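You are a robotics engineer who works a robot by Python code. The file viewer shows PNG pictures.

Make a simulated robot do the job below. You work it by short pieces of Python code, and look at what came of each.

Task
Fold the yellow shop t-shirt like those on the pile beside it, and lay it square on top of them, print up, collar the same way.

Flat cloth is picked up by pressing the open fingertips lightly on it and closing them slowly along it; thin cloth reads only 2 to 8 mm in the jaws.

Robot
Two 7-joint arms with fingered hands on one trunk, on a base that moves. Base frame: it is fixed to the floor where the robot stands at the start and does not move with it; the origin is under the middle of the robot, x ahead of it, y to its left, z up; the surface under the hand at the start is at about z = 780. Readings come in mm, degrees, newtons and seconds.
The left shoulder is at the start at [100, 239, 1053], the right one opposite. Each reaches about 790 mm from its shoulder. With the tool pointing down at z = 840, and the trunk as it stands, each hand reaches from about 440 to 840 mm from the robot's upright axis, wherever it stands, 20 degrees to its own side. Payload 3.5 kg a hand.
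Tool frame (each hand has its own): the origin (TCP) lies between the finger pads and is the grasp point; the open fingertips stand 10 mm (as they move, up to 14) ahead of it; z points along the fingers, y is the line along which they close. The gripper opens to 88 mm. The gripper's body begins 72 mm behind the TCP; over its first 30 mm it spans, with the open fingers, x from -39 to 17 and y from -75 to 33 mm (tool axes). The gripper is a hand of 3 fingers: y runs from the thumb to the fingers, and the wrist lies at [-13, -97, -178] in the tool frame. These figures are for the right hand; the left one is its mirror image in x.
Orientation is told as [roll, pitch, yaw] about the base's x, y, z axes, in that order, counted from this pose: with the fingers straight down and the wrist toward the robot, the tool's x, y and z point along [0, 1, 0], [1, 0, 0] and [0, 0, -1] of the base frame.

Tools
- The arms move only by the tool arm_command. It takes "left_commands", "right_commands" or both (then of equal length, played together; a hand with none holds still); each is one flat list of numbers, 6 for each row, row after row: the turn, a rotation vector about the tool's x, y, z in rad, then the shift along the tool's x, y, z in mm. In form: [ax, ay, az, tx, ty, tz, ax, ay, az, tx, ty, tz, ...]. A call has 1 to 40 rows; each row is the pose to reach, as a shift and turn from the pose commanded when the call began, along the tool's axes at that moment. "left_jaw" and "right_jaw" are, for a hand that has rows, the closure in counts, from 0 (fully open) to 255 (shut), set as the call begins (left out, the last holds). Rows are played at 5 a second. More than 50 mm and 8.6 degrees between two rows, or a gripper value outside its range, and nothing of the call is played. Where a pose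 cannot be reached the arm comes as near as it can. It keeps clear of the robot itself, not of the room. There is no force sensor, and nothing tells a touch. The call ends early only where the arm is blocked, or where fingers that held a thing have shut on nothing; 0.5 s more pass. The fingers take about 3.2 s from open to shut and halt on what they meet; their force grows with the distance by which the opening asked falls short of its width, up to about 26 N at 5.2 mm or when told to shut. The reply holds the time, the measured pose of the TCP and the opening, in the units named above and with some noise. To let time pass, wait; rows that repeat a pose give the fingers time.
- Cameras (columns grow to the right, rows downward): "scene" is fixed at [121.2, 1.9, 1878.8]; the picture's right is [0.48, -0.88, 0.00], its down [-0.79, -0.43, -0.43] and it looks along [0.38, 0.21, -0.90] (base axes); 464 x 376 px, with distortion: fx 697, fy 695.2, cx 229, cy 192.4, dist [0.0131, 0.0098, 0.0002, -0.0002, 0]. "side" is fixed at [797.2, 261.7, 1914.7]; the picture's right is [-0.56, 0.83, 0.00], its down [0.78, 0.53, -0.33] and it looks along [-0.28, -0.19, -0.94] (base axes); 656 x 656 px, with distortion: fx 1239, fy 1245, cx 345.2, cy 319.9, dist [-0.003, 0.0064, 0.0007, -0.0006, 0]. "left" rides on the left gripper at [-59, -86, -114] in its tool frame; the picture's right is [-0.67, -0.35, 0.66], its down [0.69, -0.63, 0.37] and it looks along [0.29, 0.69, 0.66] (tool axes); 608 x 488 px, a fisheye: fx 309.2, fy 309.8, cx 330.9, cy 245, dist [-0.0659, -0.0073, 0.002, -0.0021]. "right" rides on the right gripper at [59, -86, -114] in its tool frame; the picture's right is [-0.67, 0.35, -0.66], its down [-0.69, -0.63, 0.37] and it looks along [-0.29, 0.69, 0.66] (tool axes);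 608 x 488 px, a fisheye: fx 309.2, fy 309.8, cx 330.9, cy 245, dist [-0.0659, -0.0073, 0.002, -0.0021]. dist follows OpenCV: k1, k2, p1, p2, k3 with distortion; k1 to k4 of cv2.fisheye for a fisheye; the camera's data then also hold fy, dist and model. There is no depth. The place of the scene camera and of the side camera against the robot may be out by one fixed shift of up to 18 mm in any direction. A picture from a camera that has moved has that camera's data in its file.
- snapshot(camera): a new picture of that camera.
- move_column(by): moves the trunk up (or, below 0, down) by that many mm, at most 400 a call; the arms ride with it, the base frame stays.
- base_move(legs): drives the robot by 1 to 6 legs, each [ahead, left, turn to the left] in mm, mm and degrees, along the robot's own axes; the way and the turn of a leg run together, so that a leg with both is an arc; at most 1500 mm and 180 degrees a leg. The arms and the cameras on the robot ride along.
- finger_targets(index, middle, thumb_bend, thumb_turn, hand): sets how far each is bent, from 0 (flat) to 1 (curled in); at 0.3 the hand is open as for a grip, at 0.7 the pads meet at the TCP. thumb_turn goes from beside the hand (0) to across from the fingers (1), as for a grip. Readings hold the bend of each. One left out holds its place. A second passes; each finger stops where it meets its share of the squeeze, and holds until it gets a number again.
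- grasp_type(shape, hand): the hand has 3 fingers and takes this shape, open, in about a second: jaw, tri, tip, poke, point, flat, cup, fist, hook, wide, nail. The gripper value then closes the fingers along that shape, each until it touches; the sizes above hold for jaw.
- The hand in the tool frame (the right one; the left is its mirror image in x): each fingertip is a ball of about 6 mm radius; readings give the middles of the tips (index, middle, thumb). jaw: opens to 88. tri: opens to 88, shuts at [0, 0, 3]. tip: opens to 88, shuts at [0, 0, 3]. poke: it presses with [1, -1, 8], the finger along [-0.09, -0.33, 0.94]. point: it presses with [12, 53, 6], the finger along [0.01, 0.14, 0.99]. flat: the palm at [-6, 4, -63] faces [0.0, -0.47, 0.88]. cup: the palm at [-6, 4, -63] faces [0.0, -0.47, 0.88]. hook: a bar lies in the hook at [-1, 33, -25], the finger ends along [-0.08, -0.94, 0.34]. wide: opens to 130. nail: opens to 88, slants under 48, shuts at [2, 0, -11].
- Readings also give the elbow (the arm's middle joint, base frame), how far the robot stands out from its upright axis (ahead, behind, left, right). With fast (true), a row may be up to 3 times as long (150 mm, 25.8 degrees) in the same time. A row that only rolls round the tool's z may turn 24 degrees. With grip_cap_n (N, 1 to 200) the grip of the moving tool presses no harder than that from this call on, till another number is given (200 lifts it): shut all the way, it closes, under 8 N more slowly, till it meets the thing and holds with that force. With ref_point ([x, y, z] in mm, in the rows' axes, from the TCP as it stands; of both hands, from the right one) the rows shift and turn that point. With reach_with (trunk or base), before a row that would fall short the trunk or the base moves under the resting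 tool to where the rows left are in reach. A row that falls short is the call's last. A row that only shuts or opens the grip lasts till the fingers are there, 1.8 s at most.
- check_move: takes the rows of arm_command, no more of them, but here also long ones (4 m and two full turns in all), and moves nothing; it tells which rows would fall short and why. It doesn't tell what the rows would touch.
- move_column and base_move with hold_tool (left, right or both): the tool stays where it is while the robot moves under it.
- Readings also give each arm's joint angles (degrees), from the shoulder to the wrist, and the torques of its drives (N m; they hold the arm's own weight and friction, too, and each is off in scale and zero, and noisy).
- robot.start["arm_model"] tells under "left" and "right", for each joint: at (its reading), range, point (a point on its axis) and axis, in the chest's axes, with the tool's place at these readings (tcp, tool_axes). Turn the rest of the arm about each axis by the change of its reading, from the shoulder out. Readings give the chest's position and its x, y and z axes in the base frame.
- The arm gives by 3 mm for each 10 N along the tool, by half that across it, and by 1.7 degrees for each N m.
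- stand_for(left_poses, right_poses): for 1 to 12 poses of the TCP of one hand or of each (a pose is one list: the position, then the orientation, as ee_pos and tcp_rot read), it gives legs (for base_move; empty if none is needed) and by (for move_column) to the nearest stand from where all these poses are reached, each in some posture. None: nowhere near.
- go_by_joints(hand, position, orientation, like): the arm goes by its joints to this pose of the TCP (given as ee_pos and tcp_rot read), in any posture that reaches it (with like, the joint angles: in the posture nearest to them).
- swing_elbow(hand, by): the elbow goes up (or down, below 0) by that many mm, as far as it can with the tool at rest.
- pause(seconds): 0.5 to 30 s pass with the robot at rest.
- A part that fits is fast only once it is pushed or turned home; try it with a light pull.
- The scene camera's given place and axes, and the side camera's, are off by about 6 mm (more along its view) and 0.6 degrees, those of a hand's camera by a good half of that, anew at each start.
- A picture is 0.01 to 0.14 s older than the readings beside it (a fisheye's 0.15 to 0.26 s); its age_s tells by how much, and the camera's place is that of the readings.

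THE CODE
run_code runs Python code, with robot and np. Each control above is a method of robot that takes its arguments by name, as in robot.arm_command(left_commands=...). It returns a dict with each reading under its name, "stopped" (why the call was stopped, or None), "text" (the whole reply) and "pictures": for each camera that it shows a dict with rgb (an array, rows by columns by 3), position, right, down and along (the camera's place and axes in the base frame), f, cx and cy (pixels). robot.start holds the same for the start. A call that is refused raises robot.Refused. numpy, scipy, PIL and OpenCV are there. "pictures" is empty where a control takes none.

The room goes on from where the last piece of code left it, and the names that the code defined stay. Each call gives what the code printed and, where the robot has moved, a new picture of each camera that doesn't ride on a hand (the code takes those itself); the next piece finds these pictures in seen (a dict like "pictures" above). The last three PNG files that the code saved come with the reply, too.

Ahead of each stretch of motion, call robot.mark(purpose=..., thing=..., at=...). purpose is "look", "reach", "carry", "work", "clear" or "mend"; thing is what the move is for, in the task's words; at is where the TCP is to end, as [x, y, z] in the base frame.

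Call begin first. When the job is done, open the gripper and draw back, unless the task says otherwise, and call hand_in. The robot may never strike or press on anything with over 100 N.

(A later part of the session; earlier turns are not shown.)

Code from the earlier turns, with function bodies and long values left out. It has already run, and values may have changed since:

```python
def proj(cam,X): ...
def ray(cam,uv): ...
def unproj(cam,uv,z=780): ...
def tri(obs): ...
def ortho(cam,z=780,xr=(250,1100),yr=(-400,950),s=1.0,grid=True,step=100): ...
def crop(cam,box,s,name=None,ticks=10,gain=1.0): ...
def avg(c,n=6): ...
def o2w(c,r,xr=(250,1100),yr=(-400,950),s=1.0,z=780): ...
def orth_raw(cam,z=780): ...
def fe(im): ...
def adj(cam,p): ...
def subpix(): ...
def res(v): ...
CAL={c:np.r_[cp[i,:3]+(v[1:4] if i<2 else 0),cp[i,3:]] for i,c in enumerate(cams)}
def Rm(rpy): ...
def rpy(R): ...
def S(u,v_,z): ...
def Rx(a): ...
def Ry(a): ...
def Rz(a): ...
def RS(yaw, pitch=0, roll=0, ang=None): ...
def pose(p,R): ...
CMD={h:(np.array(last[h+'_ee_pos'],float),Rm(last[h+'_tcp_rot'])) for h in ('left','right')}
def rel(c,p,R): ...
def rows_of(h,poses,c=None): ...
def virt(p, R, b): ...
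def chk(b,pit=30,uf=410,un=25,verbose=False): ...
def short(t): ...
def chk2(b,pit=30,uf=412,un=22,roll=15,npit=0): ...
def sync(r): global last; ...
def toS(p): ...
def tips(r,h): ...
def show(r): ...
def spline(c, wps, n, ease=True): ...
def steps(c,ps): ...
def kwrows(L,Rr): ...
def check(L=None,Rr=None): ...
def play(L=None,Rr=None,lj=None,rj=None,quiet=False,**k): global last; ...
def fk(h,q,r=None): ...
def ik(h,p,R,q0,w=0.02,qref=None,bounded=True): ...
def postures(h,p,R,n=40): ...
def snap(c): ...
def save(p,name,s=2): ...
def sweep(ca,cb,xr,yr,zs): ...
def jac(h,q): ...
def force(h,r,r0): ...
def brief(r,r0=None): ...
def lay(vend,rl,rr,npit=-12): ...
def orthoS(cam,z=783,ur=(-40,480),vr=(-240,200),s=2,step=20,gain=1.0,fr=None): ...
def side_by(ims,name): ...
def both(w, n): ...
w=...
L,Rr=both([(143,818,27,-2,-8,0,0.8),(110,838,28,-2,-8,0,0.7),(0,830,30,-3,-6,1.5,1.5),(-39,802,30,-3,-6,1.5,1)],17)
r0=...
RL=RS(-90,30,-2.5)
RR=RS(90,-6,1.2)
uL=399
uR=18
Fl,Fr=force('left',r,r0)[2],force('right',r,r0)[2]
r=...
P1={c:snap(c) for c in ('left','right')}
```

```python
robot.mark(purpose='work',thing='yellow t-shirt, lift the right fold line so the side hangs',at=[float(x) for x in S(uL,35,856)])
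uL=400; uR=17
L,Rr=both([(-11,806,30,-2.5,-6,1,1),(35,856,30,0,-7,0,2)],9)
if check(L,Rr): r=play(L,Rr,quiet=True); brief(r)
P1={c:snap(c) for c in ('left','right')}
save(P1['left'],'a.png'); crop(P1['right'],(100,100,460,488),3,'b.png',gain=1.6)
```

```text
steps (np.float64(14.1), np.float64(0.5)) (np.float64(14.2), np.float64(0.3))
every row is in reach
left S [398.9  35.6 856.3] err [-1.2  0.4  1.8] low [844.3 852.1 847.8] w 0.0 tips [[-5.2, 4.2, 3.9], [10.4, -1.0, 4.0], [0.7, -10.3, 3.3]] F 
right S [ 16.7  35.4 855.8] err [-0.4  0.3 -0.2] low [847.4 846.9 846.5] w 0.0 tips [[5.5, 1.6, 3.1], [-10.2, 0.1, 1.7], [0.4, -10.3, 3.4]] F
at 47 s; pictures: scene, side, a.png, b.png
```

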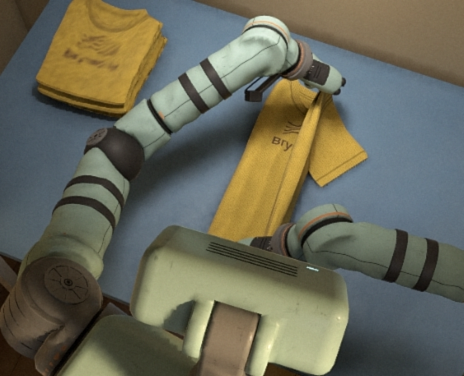

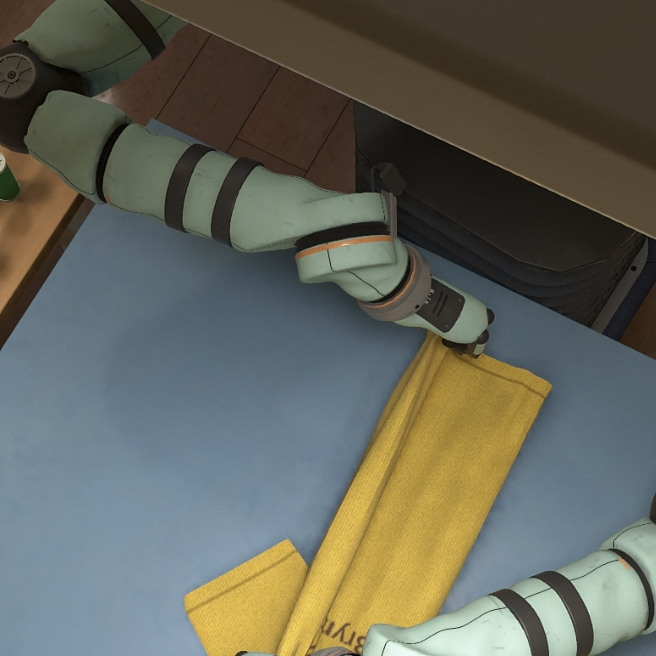

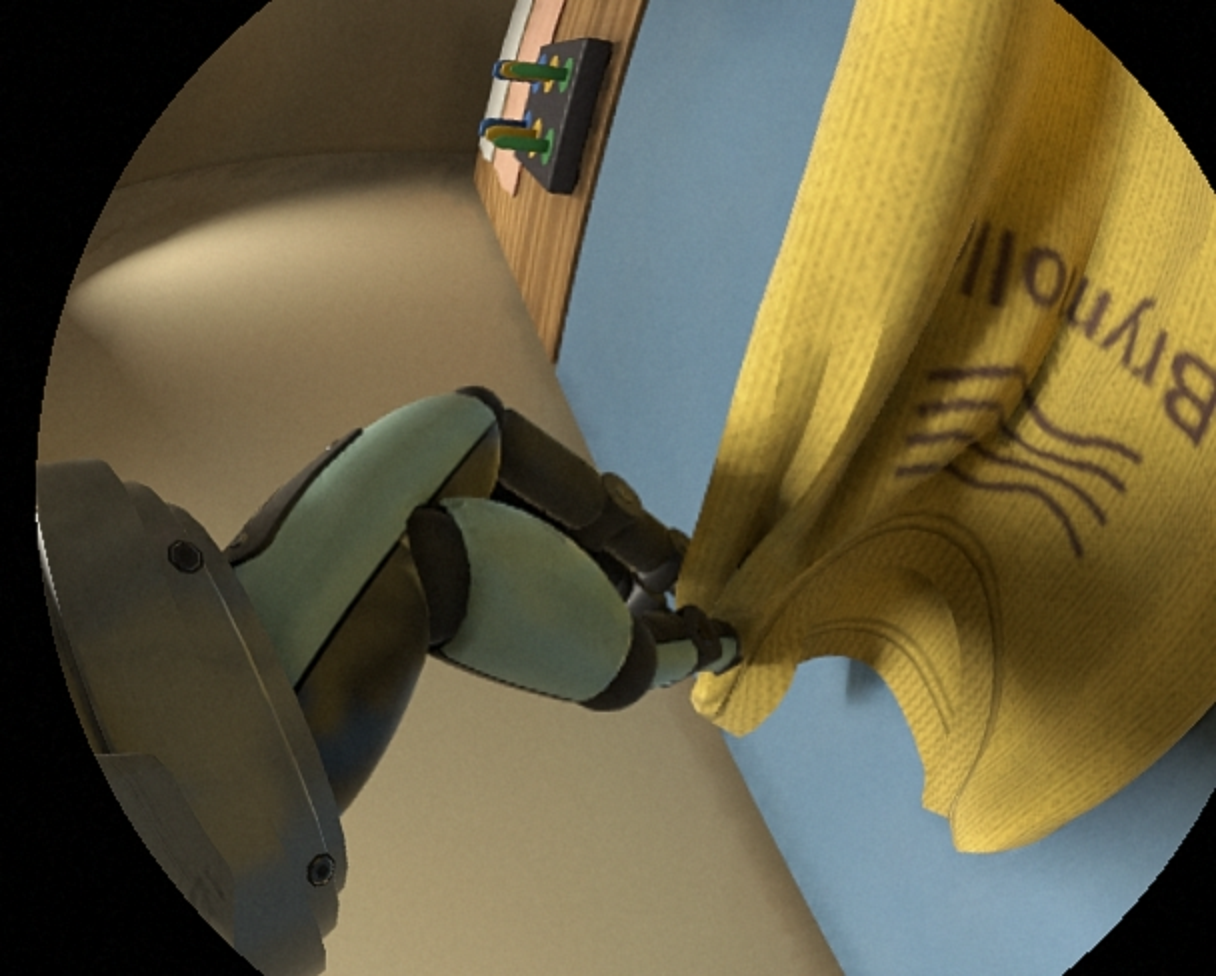

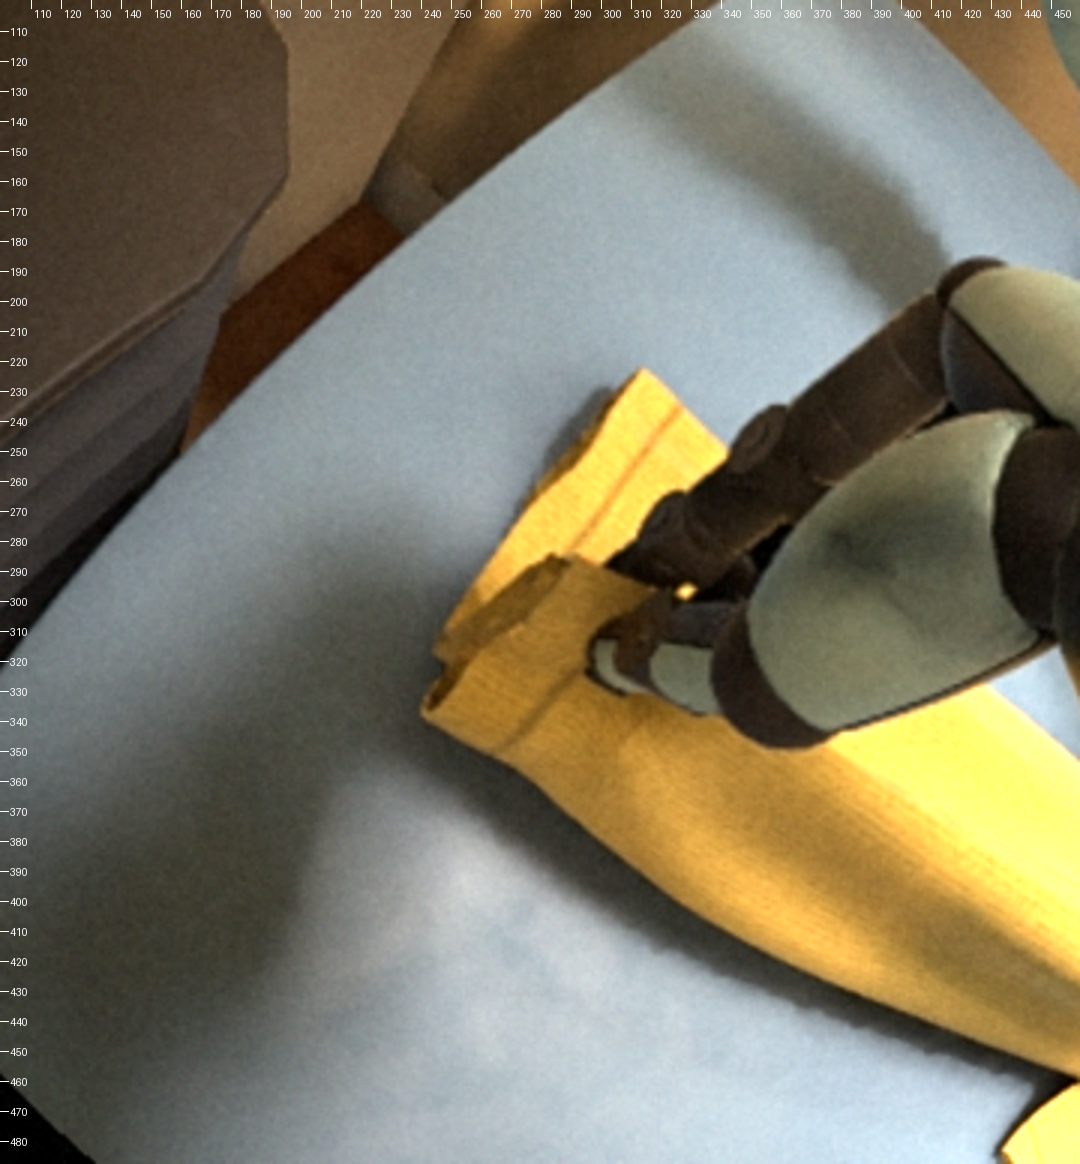

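```python
p=avg('right',6)
crop(p,(215,250,345,380),8,'a.png',gain=2.2)
crop(snap('side'),(370,290,570,460),5,'b.png',gain=1.2)
```

```text
at 47 s; pictures: a.png, b.png
```

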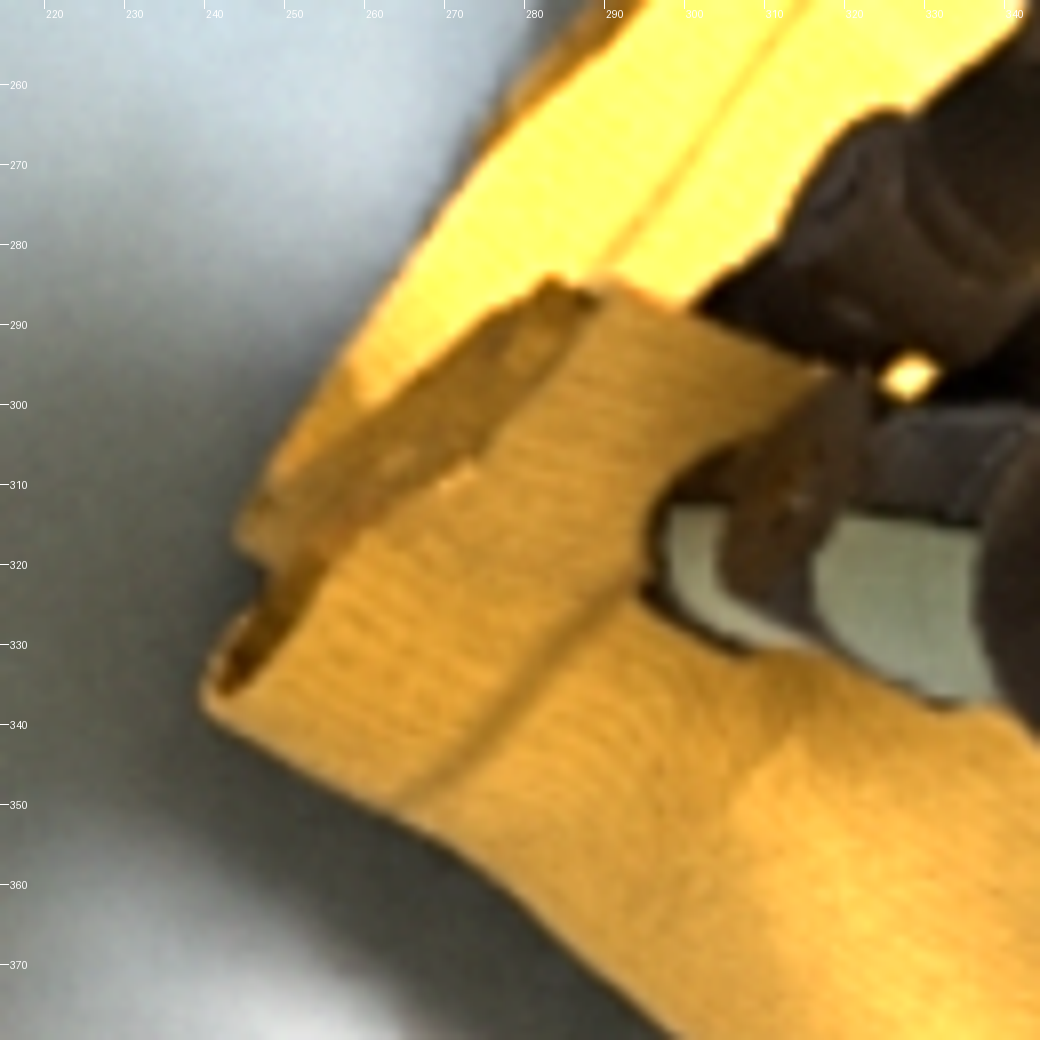

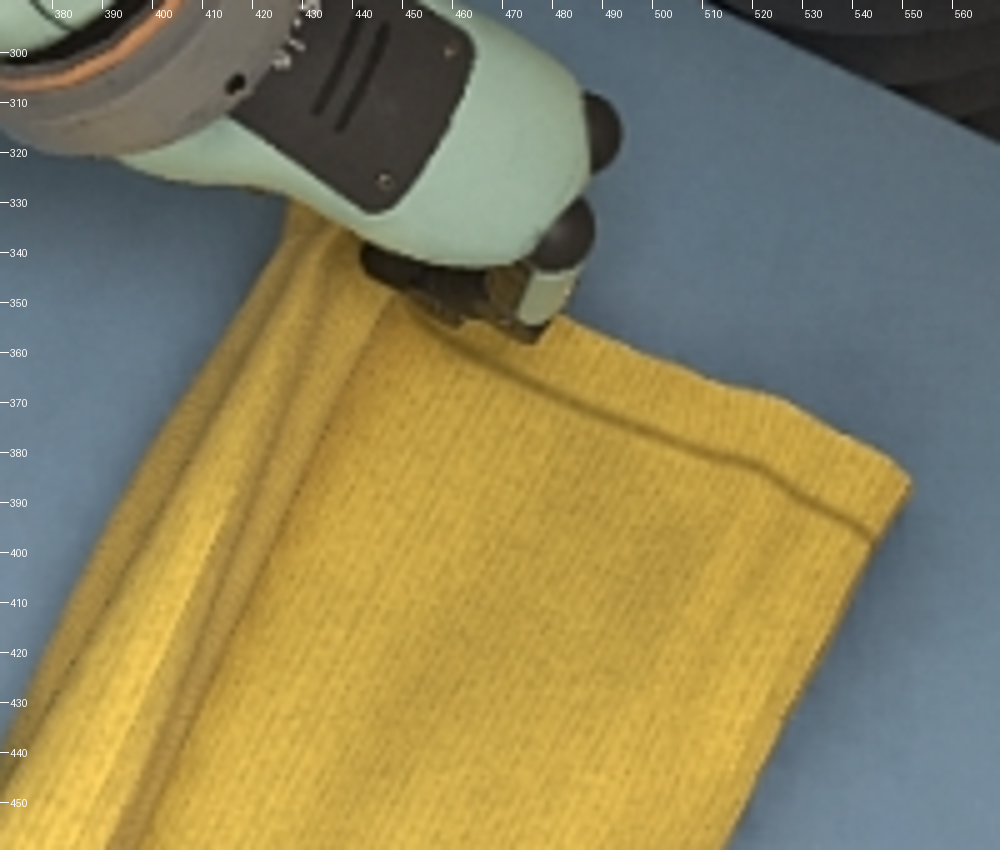

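```python
robot.mark(purpose='work',thing='yellow t-shirt, lift the right fold line so the side hangs',at=[float(x) for x in S(uL,140,946)])
uL=401; uR=16
L,Rr=both([(92,908,30,0,-8,0,1),(140,947,30,0,-8,0,1)],13)
if check(L,Rr): r=play(L,Rr,quiet=True); brief(r)
P1={c:snap(c) for c in ('left','right','scene','side')}
save(P1['left'],'a.png'); crop(P1['right'],(100,100,560,488),2,'b.png',gain=1.4); save(P1['scene'],'c.png',3)
```

```text
steps (np.float64(13.9), np.float64(0.0)) (np.float64(13.9), np.float64(0.2))
every row is in reach
left S [399.6 140.4 946.5] err [-1.5  0.2  1. ] low [934.5 942.3 937.6] w 0.0 tips [[-5.2, 4.2, 3.9], [10.4, -1.0, 4.0], [-1.3, -10.7, 2.6]] F 
right S [ 15.9 140.4 946.7] err [-0.2  0.3 -0.3] low [938.4 937.6 937.4] w 0.0 tips [[5.5, 1.6, 3.1], [-10.2, 0.1, 1.7], [0.4, -10.3, 3.4]] F
at 50 s; pictures: scene, side, a.png, b.png, c.png
```

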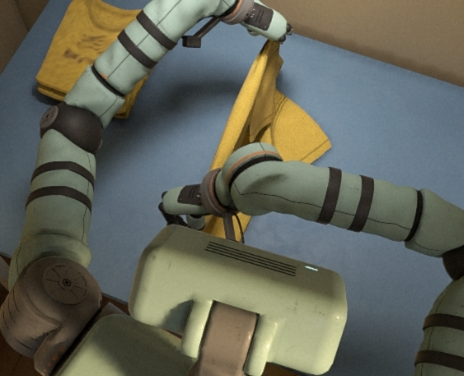

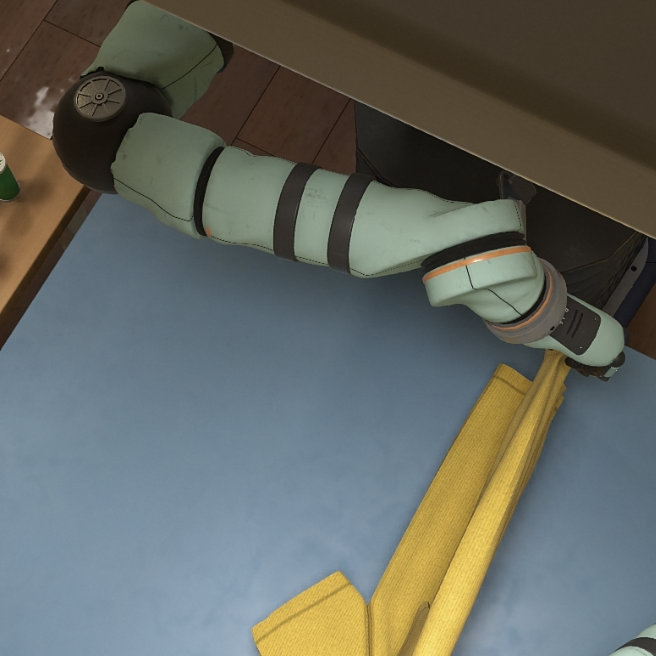

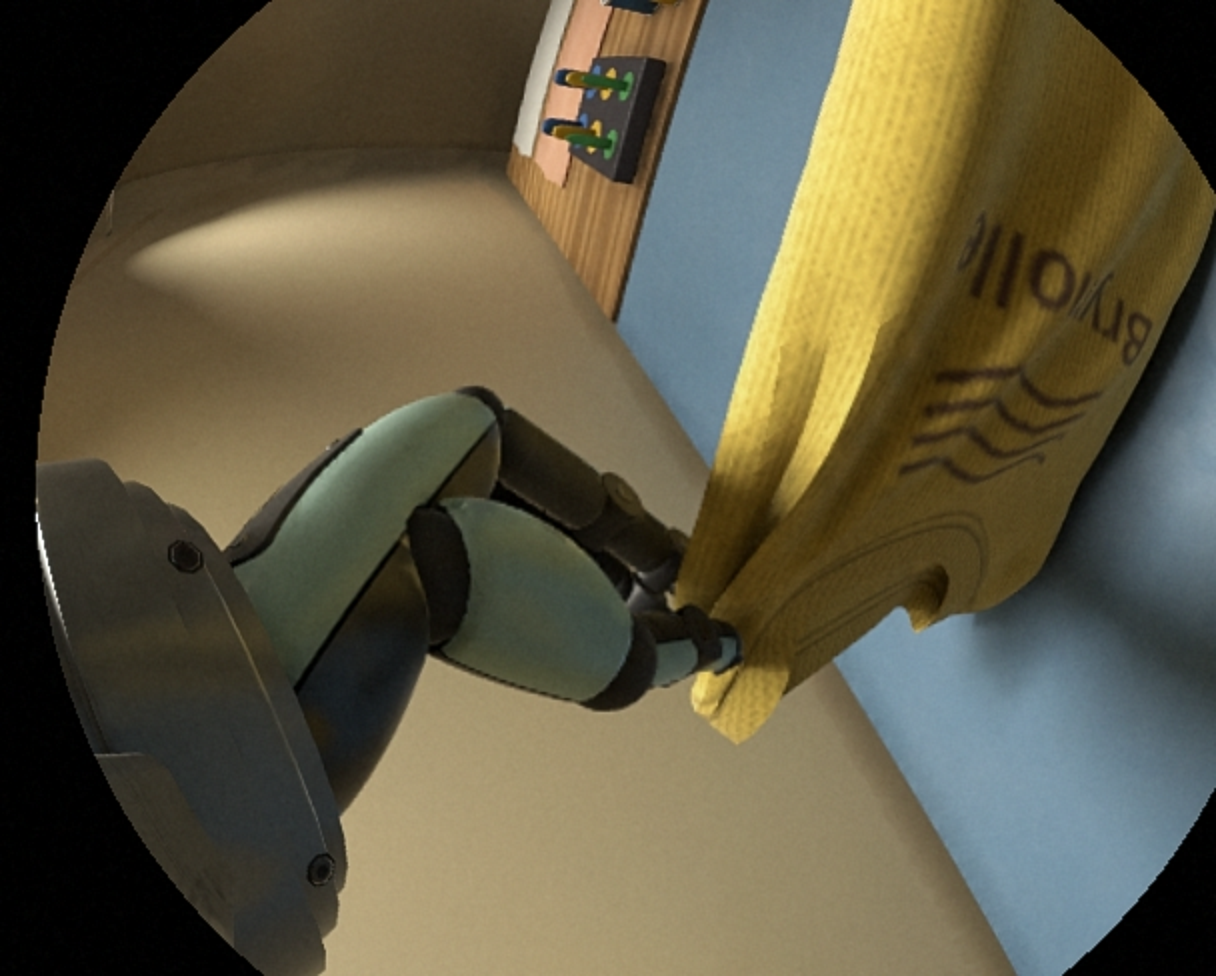

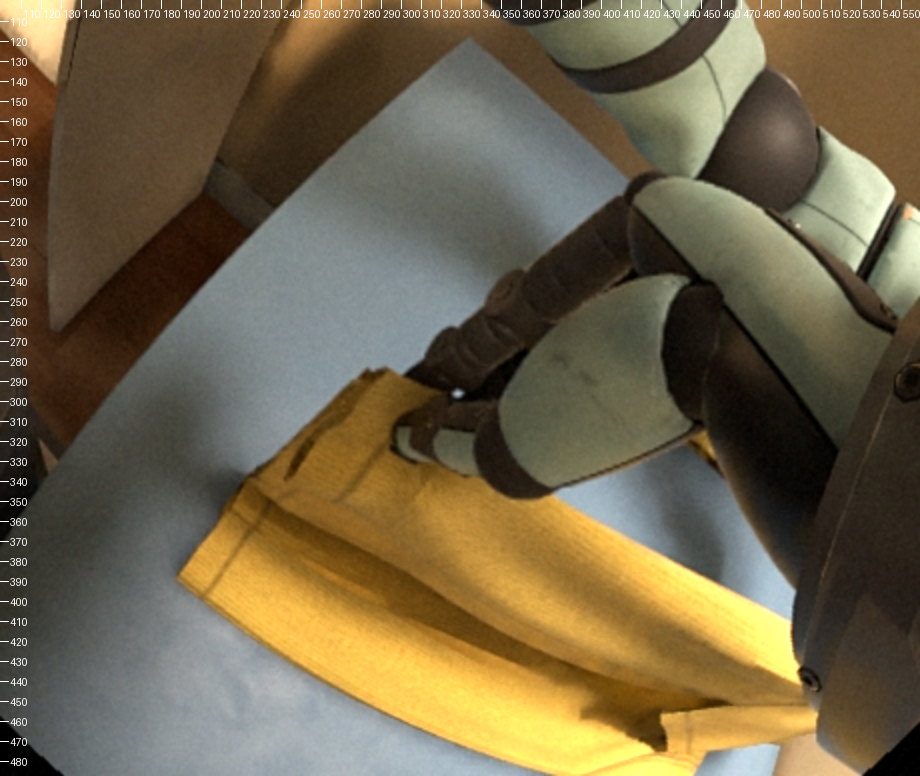

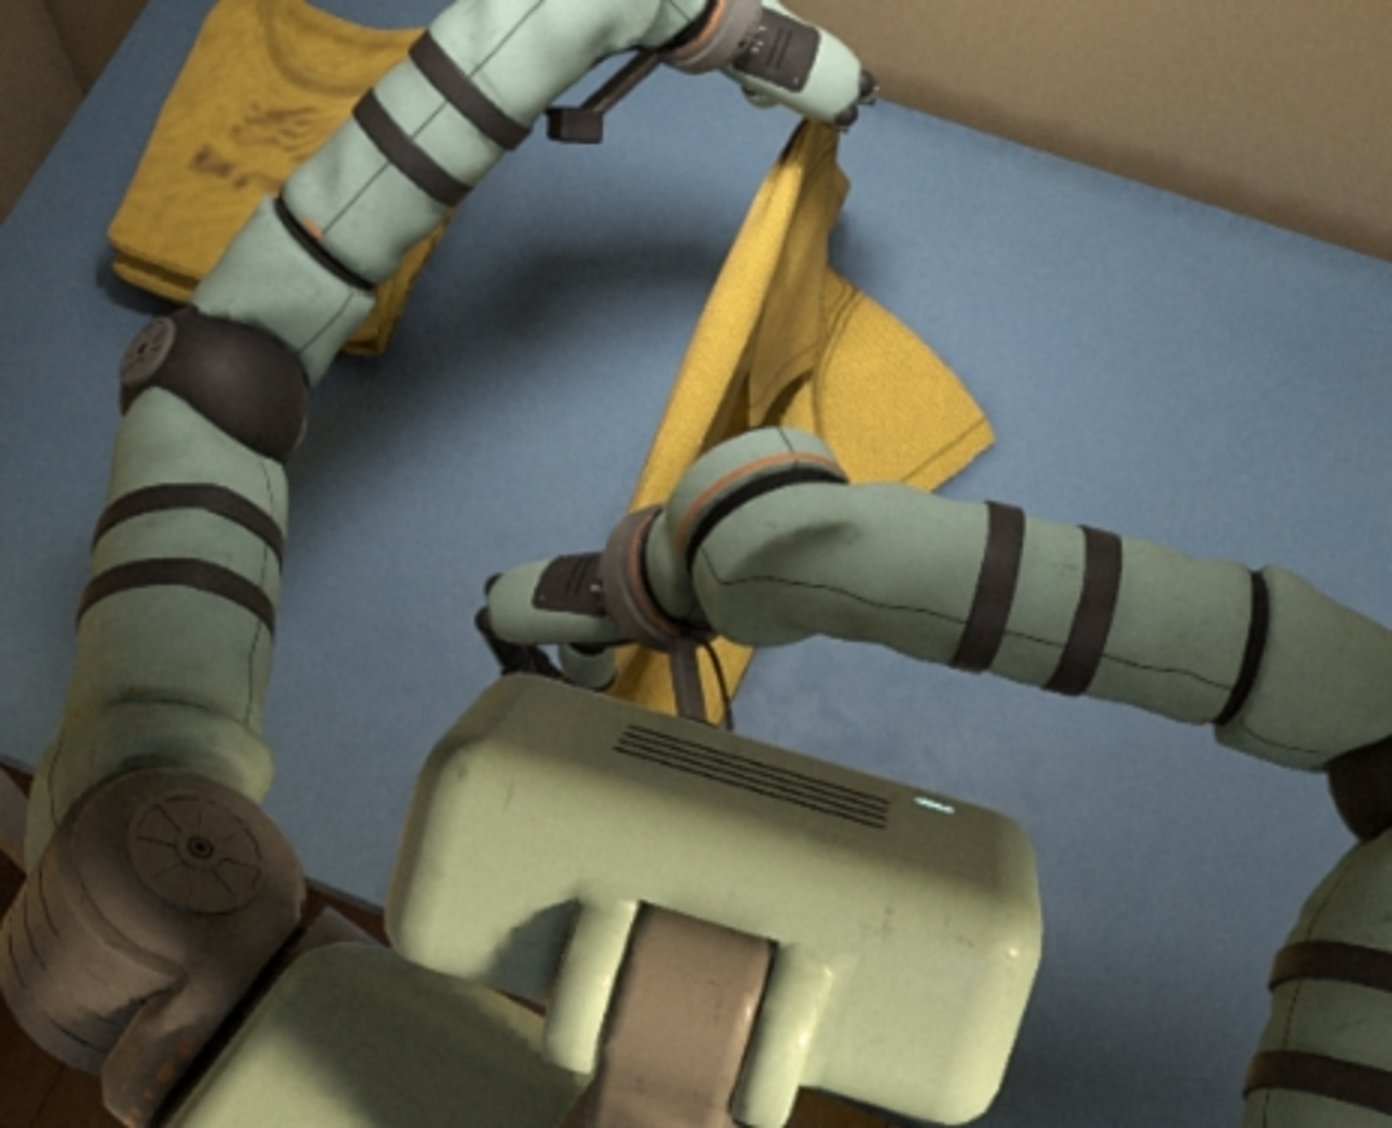

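```python
P1={c:avg(c,5) for c in ('right','scene','side')}
for c in ('scene','side'): P1[c]=adj(P1[c],CAL[c])
crop(P1['scene'],(220,40,340,170),8,'a.png',gain=1.4); crop(P1['right'],(370,400,540,488),7,'b.png',gain=1.3); crop(P1['side'],(330,540,490,656),7,'c.png',gain=1.1)
X,e=tri([(P1['right'],(431,456)),(P1['side'],(428,603)),(P1['scene'],(253,141))]); print(toS(X).round(),e)
for z in (785,795,805): print(z,toS(unproj(P1['scene'],(272,124),z)).round())
print(toS(unproj(P1['scene'],(331,147),782)).round(),toS(unproj(P1['side'],(501,364),782)).round(),toS(unproj(P1['side'],(371,600),782)).round())
```

```text
[245. 121. 850.] [2.7023860481869293, 2.414543113805153, 5.03793522516578]
785 [330. 108. 785.]
795 [324. 107. 795.]
805 [318. 105. 805.]
[326.  -7. 782.] [  2.  86. 782.] [256.  77. 782.]
at 50 s; pictures: a.png, b.png, c.png
```

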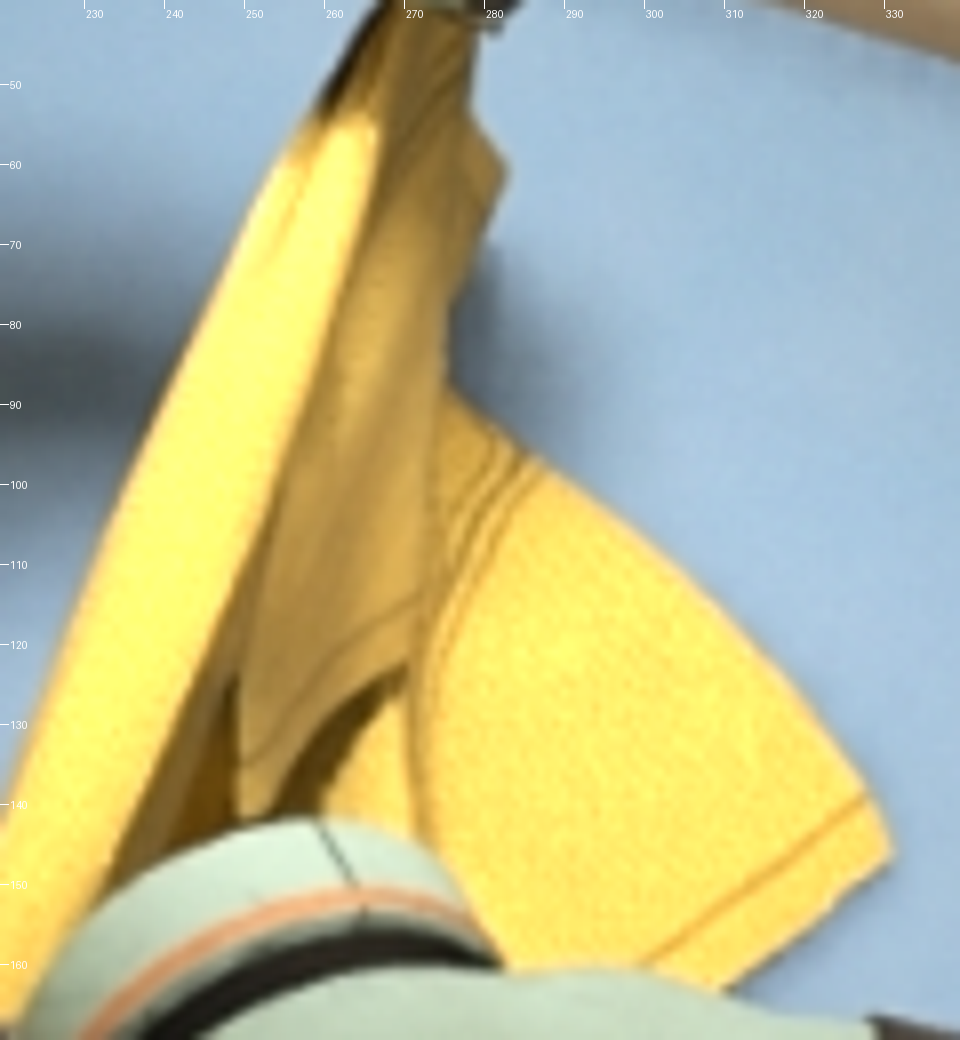

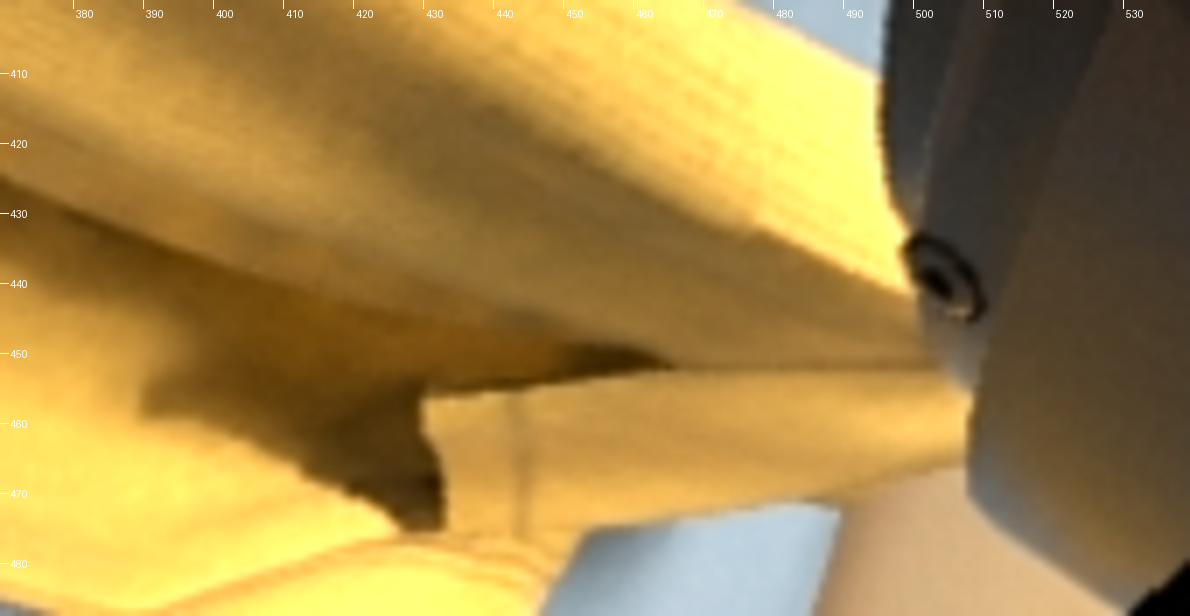

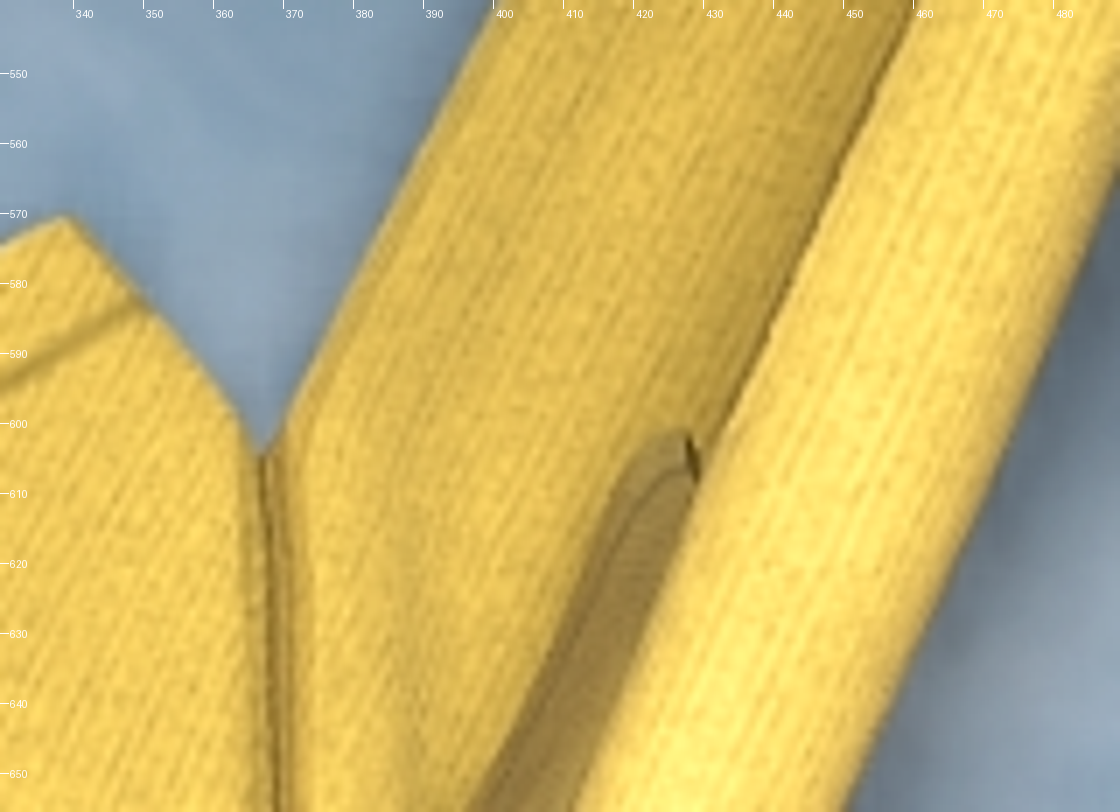

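```python
robot.mark(purpose='work',thing='yellow t-shirt, fold the right side under',at=[float(x) for x in S(uL,-18,802)])
L,Rr=both([(108,936,30,1,-8,2,1),(80,912,30,3,-8,6,1),(58,868,30,7,-8,12,1.2),(46,845,30,9,-8,15,0.8)],17)
if check(L,Rr): r=play(L,Rr,quiet=True); brief(r)
P1={c:snap(c) for c in ('left','right','scene','side')}
save(P1['left'],'a.png'); crop(P1['right'],(100,100,560,488),2,'b.png',gain=1.4); crop(P1['scene'],(170,20,400,280),4,'c.png',gain=1.2)
```

```text
steps (np.float64(12.6), np.float64(1.0)) (np.float64(12.6), np.float64(1.5))
every row is in reach
left S [399.8  45.7 844.6] err [-1.2 -0.4  1.1] low [832.  840.  837.2] w 0.0 tips [[-5.2, 4.2, 3.9], [8.9, -2.1, 3.9], [-1.3, -8.1, 2.3]] F 
right S [ 16.1  45.9 845. ] err [ 0.1 -0.1  0. ] low [837.2 836.  833.2] w 0.0 tips [[5.5, 1.6, 3.1], [-10.2, 0.1, 1.7], [0.4, -10.3, 3.4]] F
at 55 s; pictures: scene, side, a.png, b.png, c.png
```

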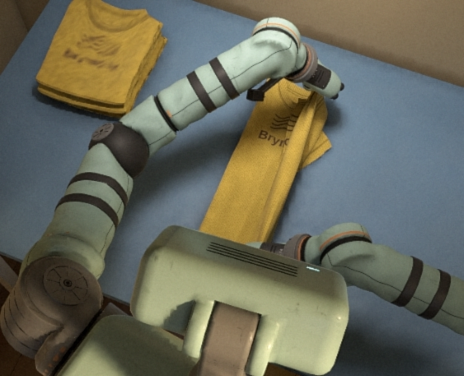

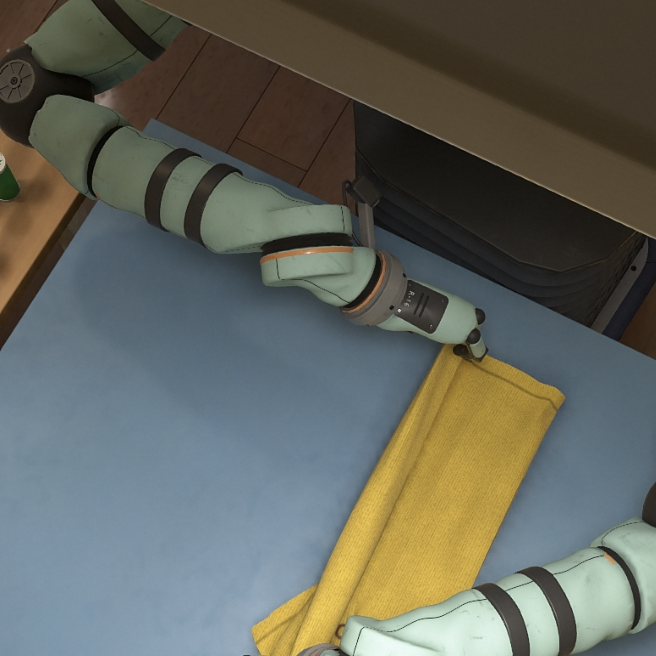

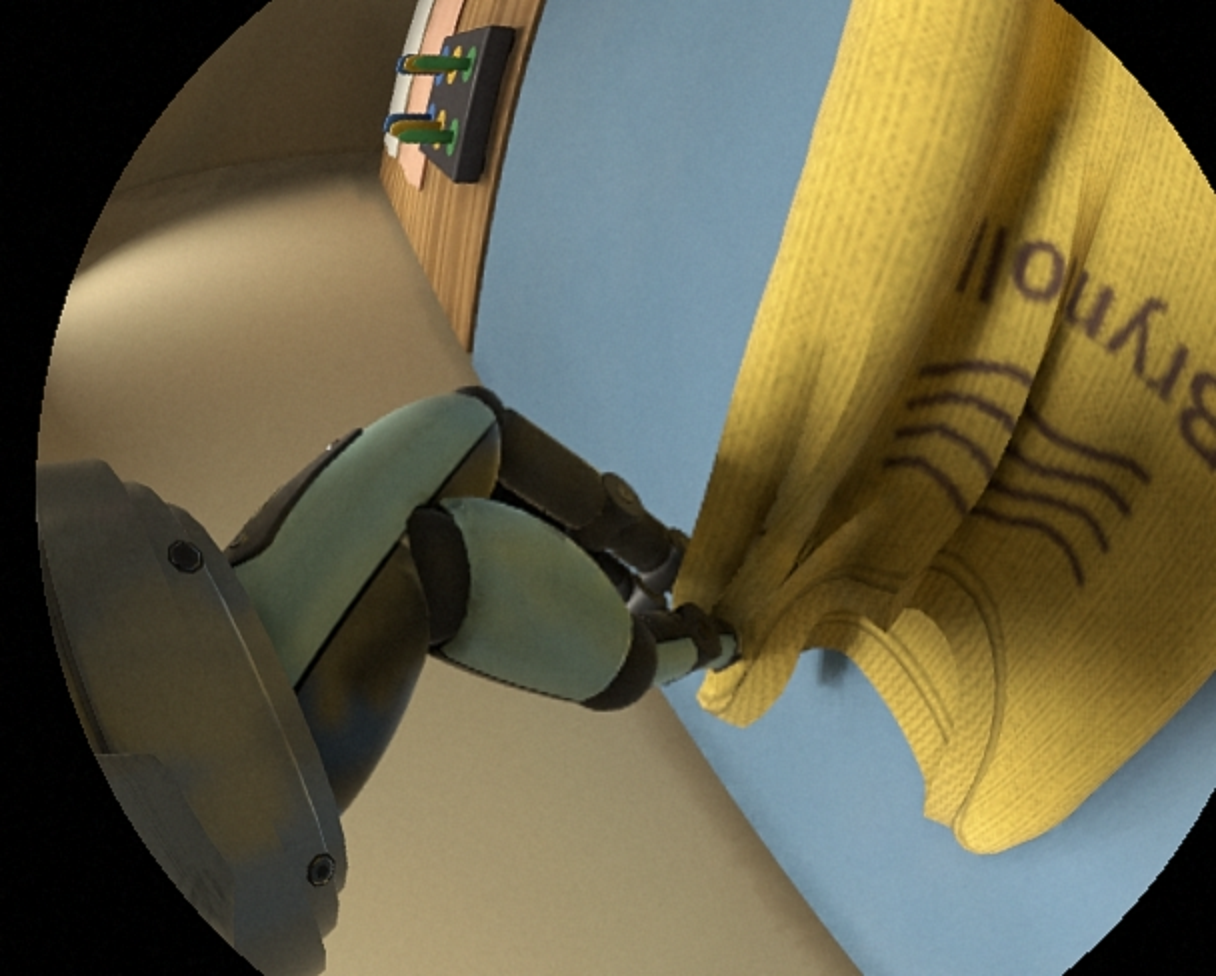

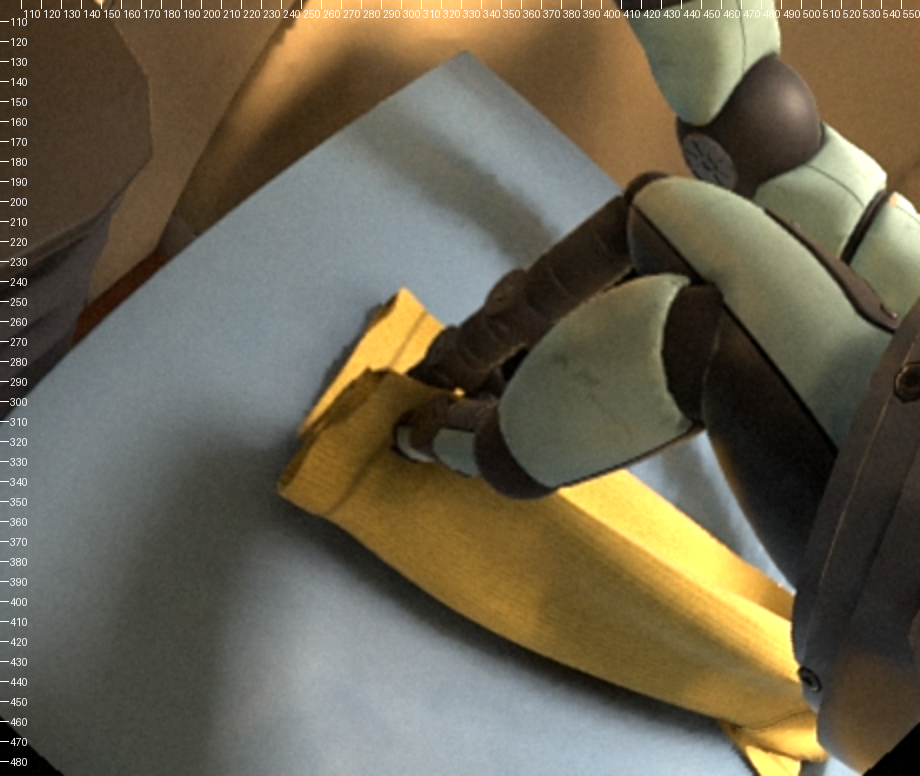

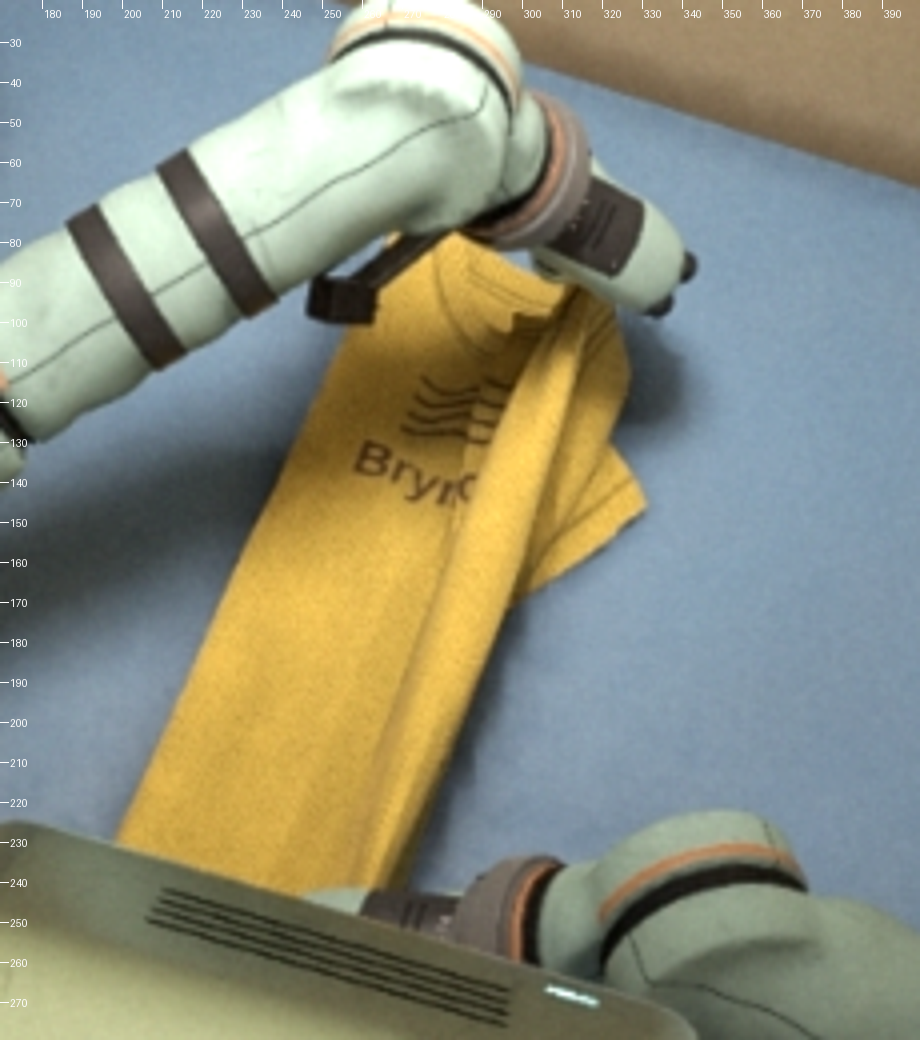

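```python
side_by([orthoS(P1['scene'],z=786,vr=(-100,220)),orthoS(P1['side'],z=786,vr=(-100,220))],'a.png')
```

```text
at 55 s; pictures: a.png
```

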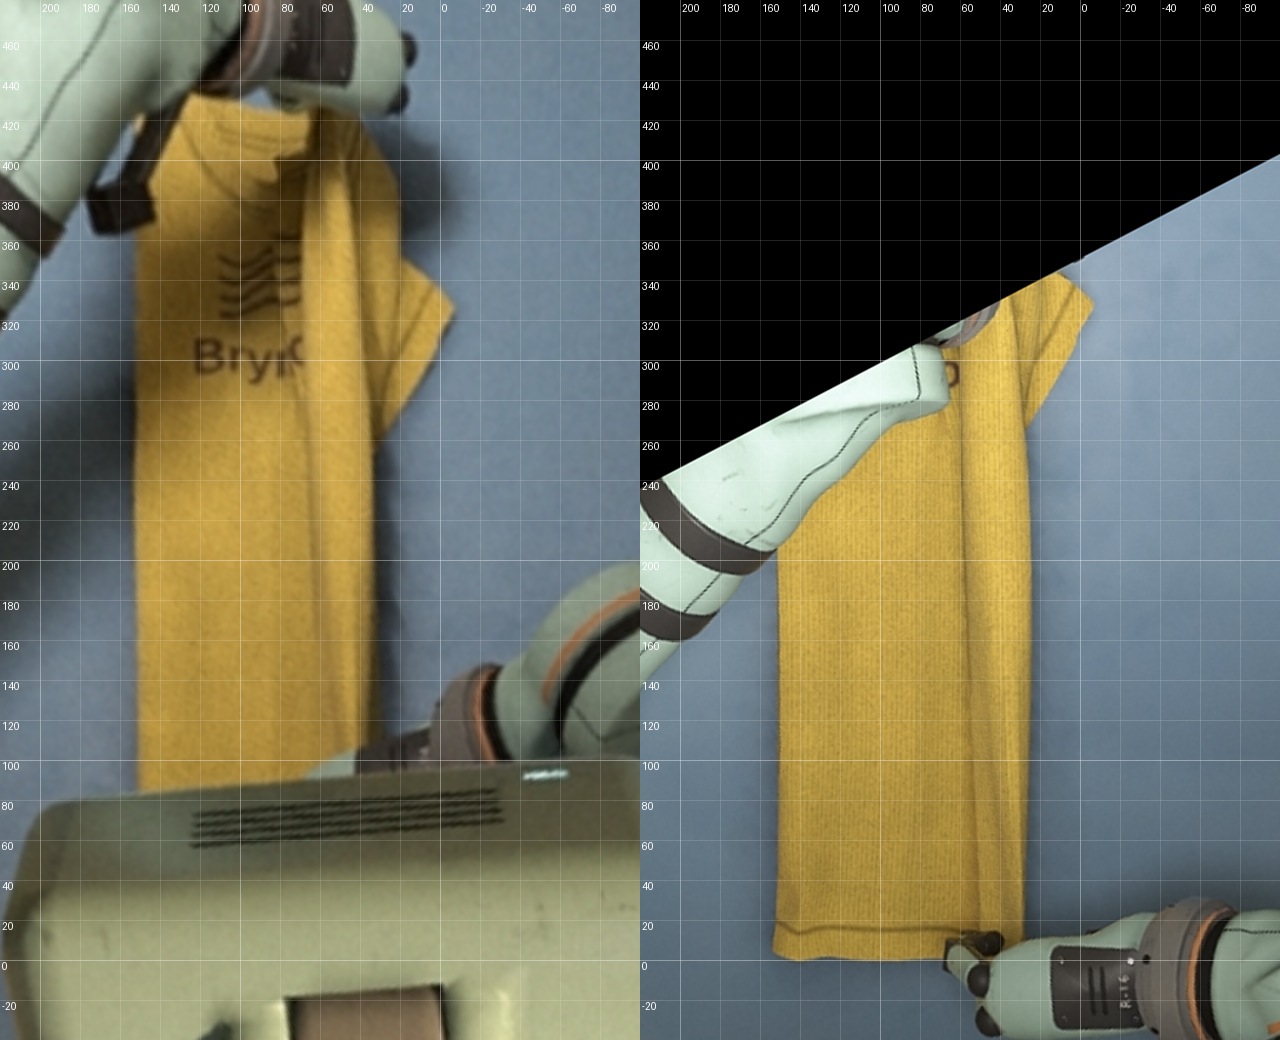

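```python
L,Rr=both([(36,829,30,11,-8,18,0.8),(12,814,30,13,-8,22,1),(-12,804,30,15,-8,24,1)],12)
if check(L,Rr): r=play(L,Rr,quiet=True); brief(r)
P1={c:snap(c) for c in ('left','right','scene','side')}
side_by([orthoS(P1['scene'],z=786,vr=(-100,220)),orthoS(P1['side'],z=786,vr=(-100,220))],'c.png')
save(P1['left'],'a.png'); crop(P1['right'],(150,150,560,488),3,'b.png',gain=1.4)
```

```text
steps (np.float64(8.8), np.float64(0.6)) (np.float64(8.8), np.float64(1.2))
every row is in reach
left S [400.  -12.3 804.1] err [-0.9 -0.4  1.6] low [791.2 799.7 797.7] w 0.0 tips [[-5.2, 4.2, 3.9], [8.9, -2.1, 3.9], [-1.3, -8.1, 2.3]] F 
right S [ 16.3 -11.6 803.5] err [ 0.3  0.4 -0.5] low [796.  793.4 790.3] w 0.0 tips [[5.5, 1.6, 3.1], [-10.1, -0.2, 3.0], [0.4, -10.3, 3.4]] F
at 60 s; pictures: scene, side, c.png, a.png, b.png
```

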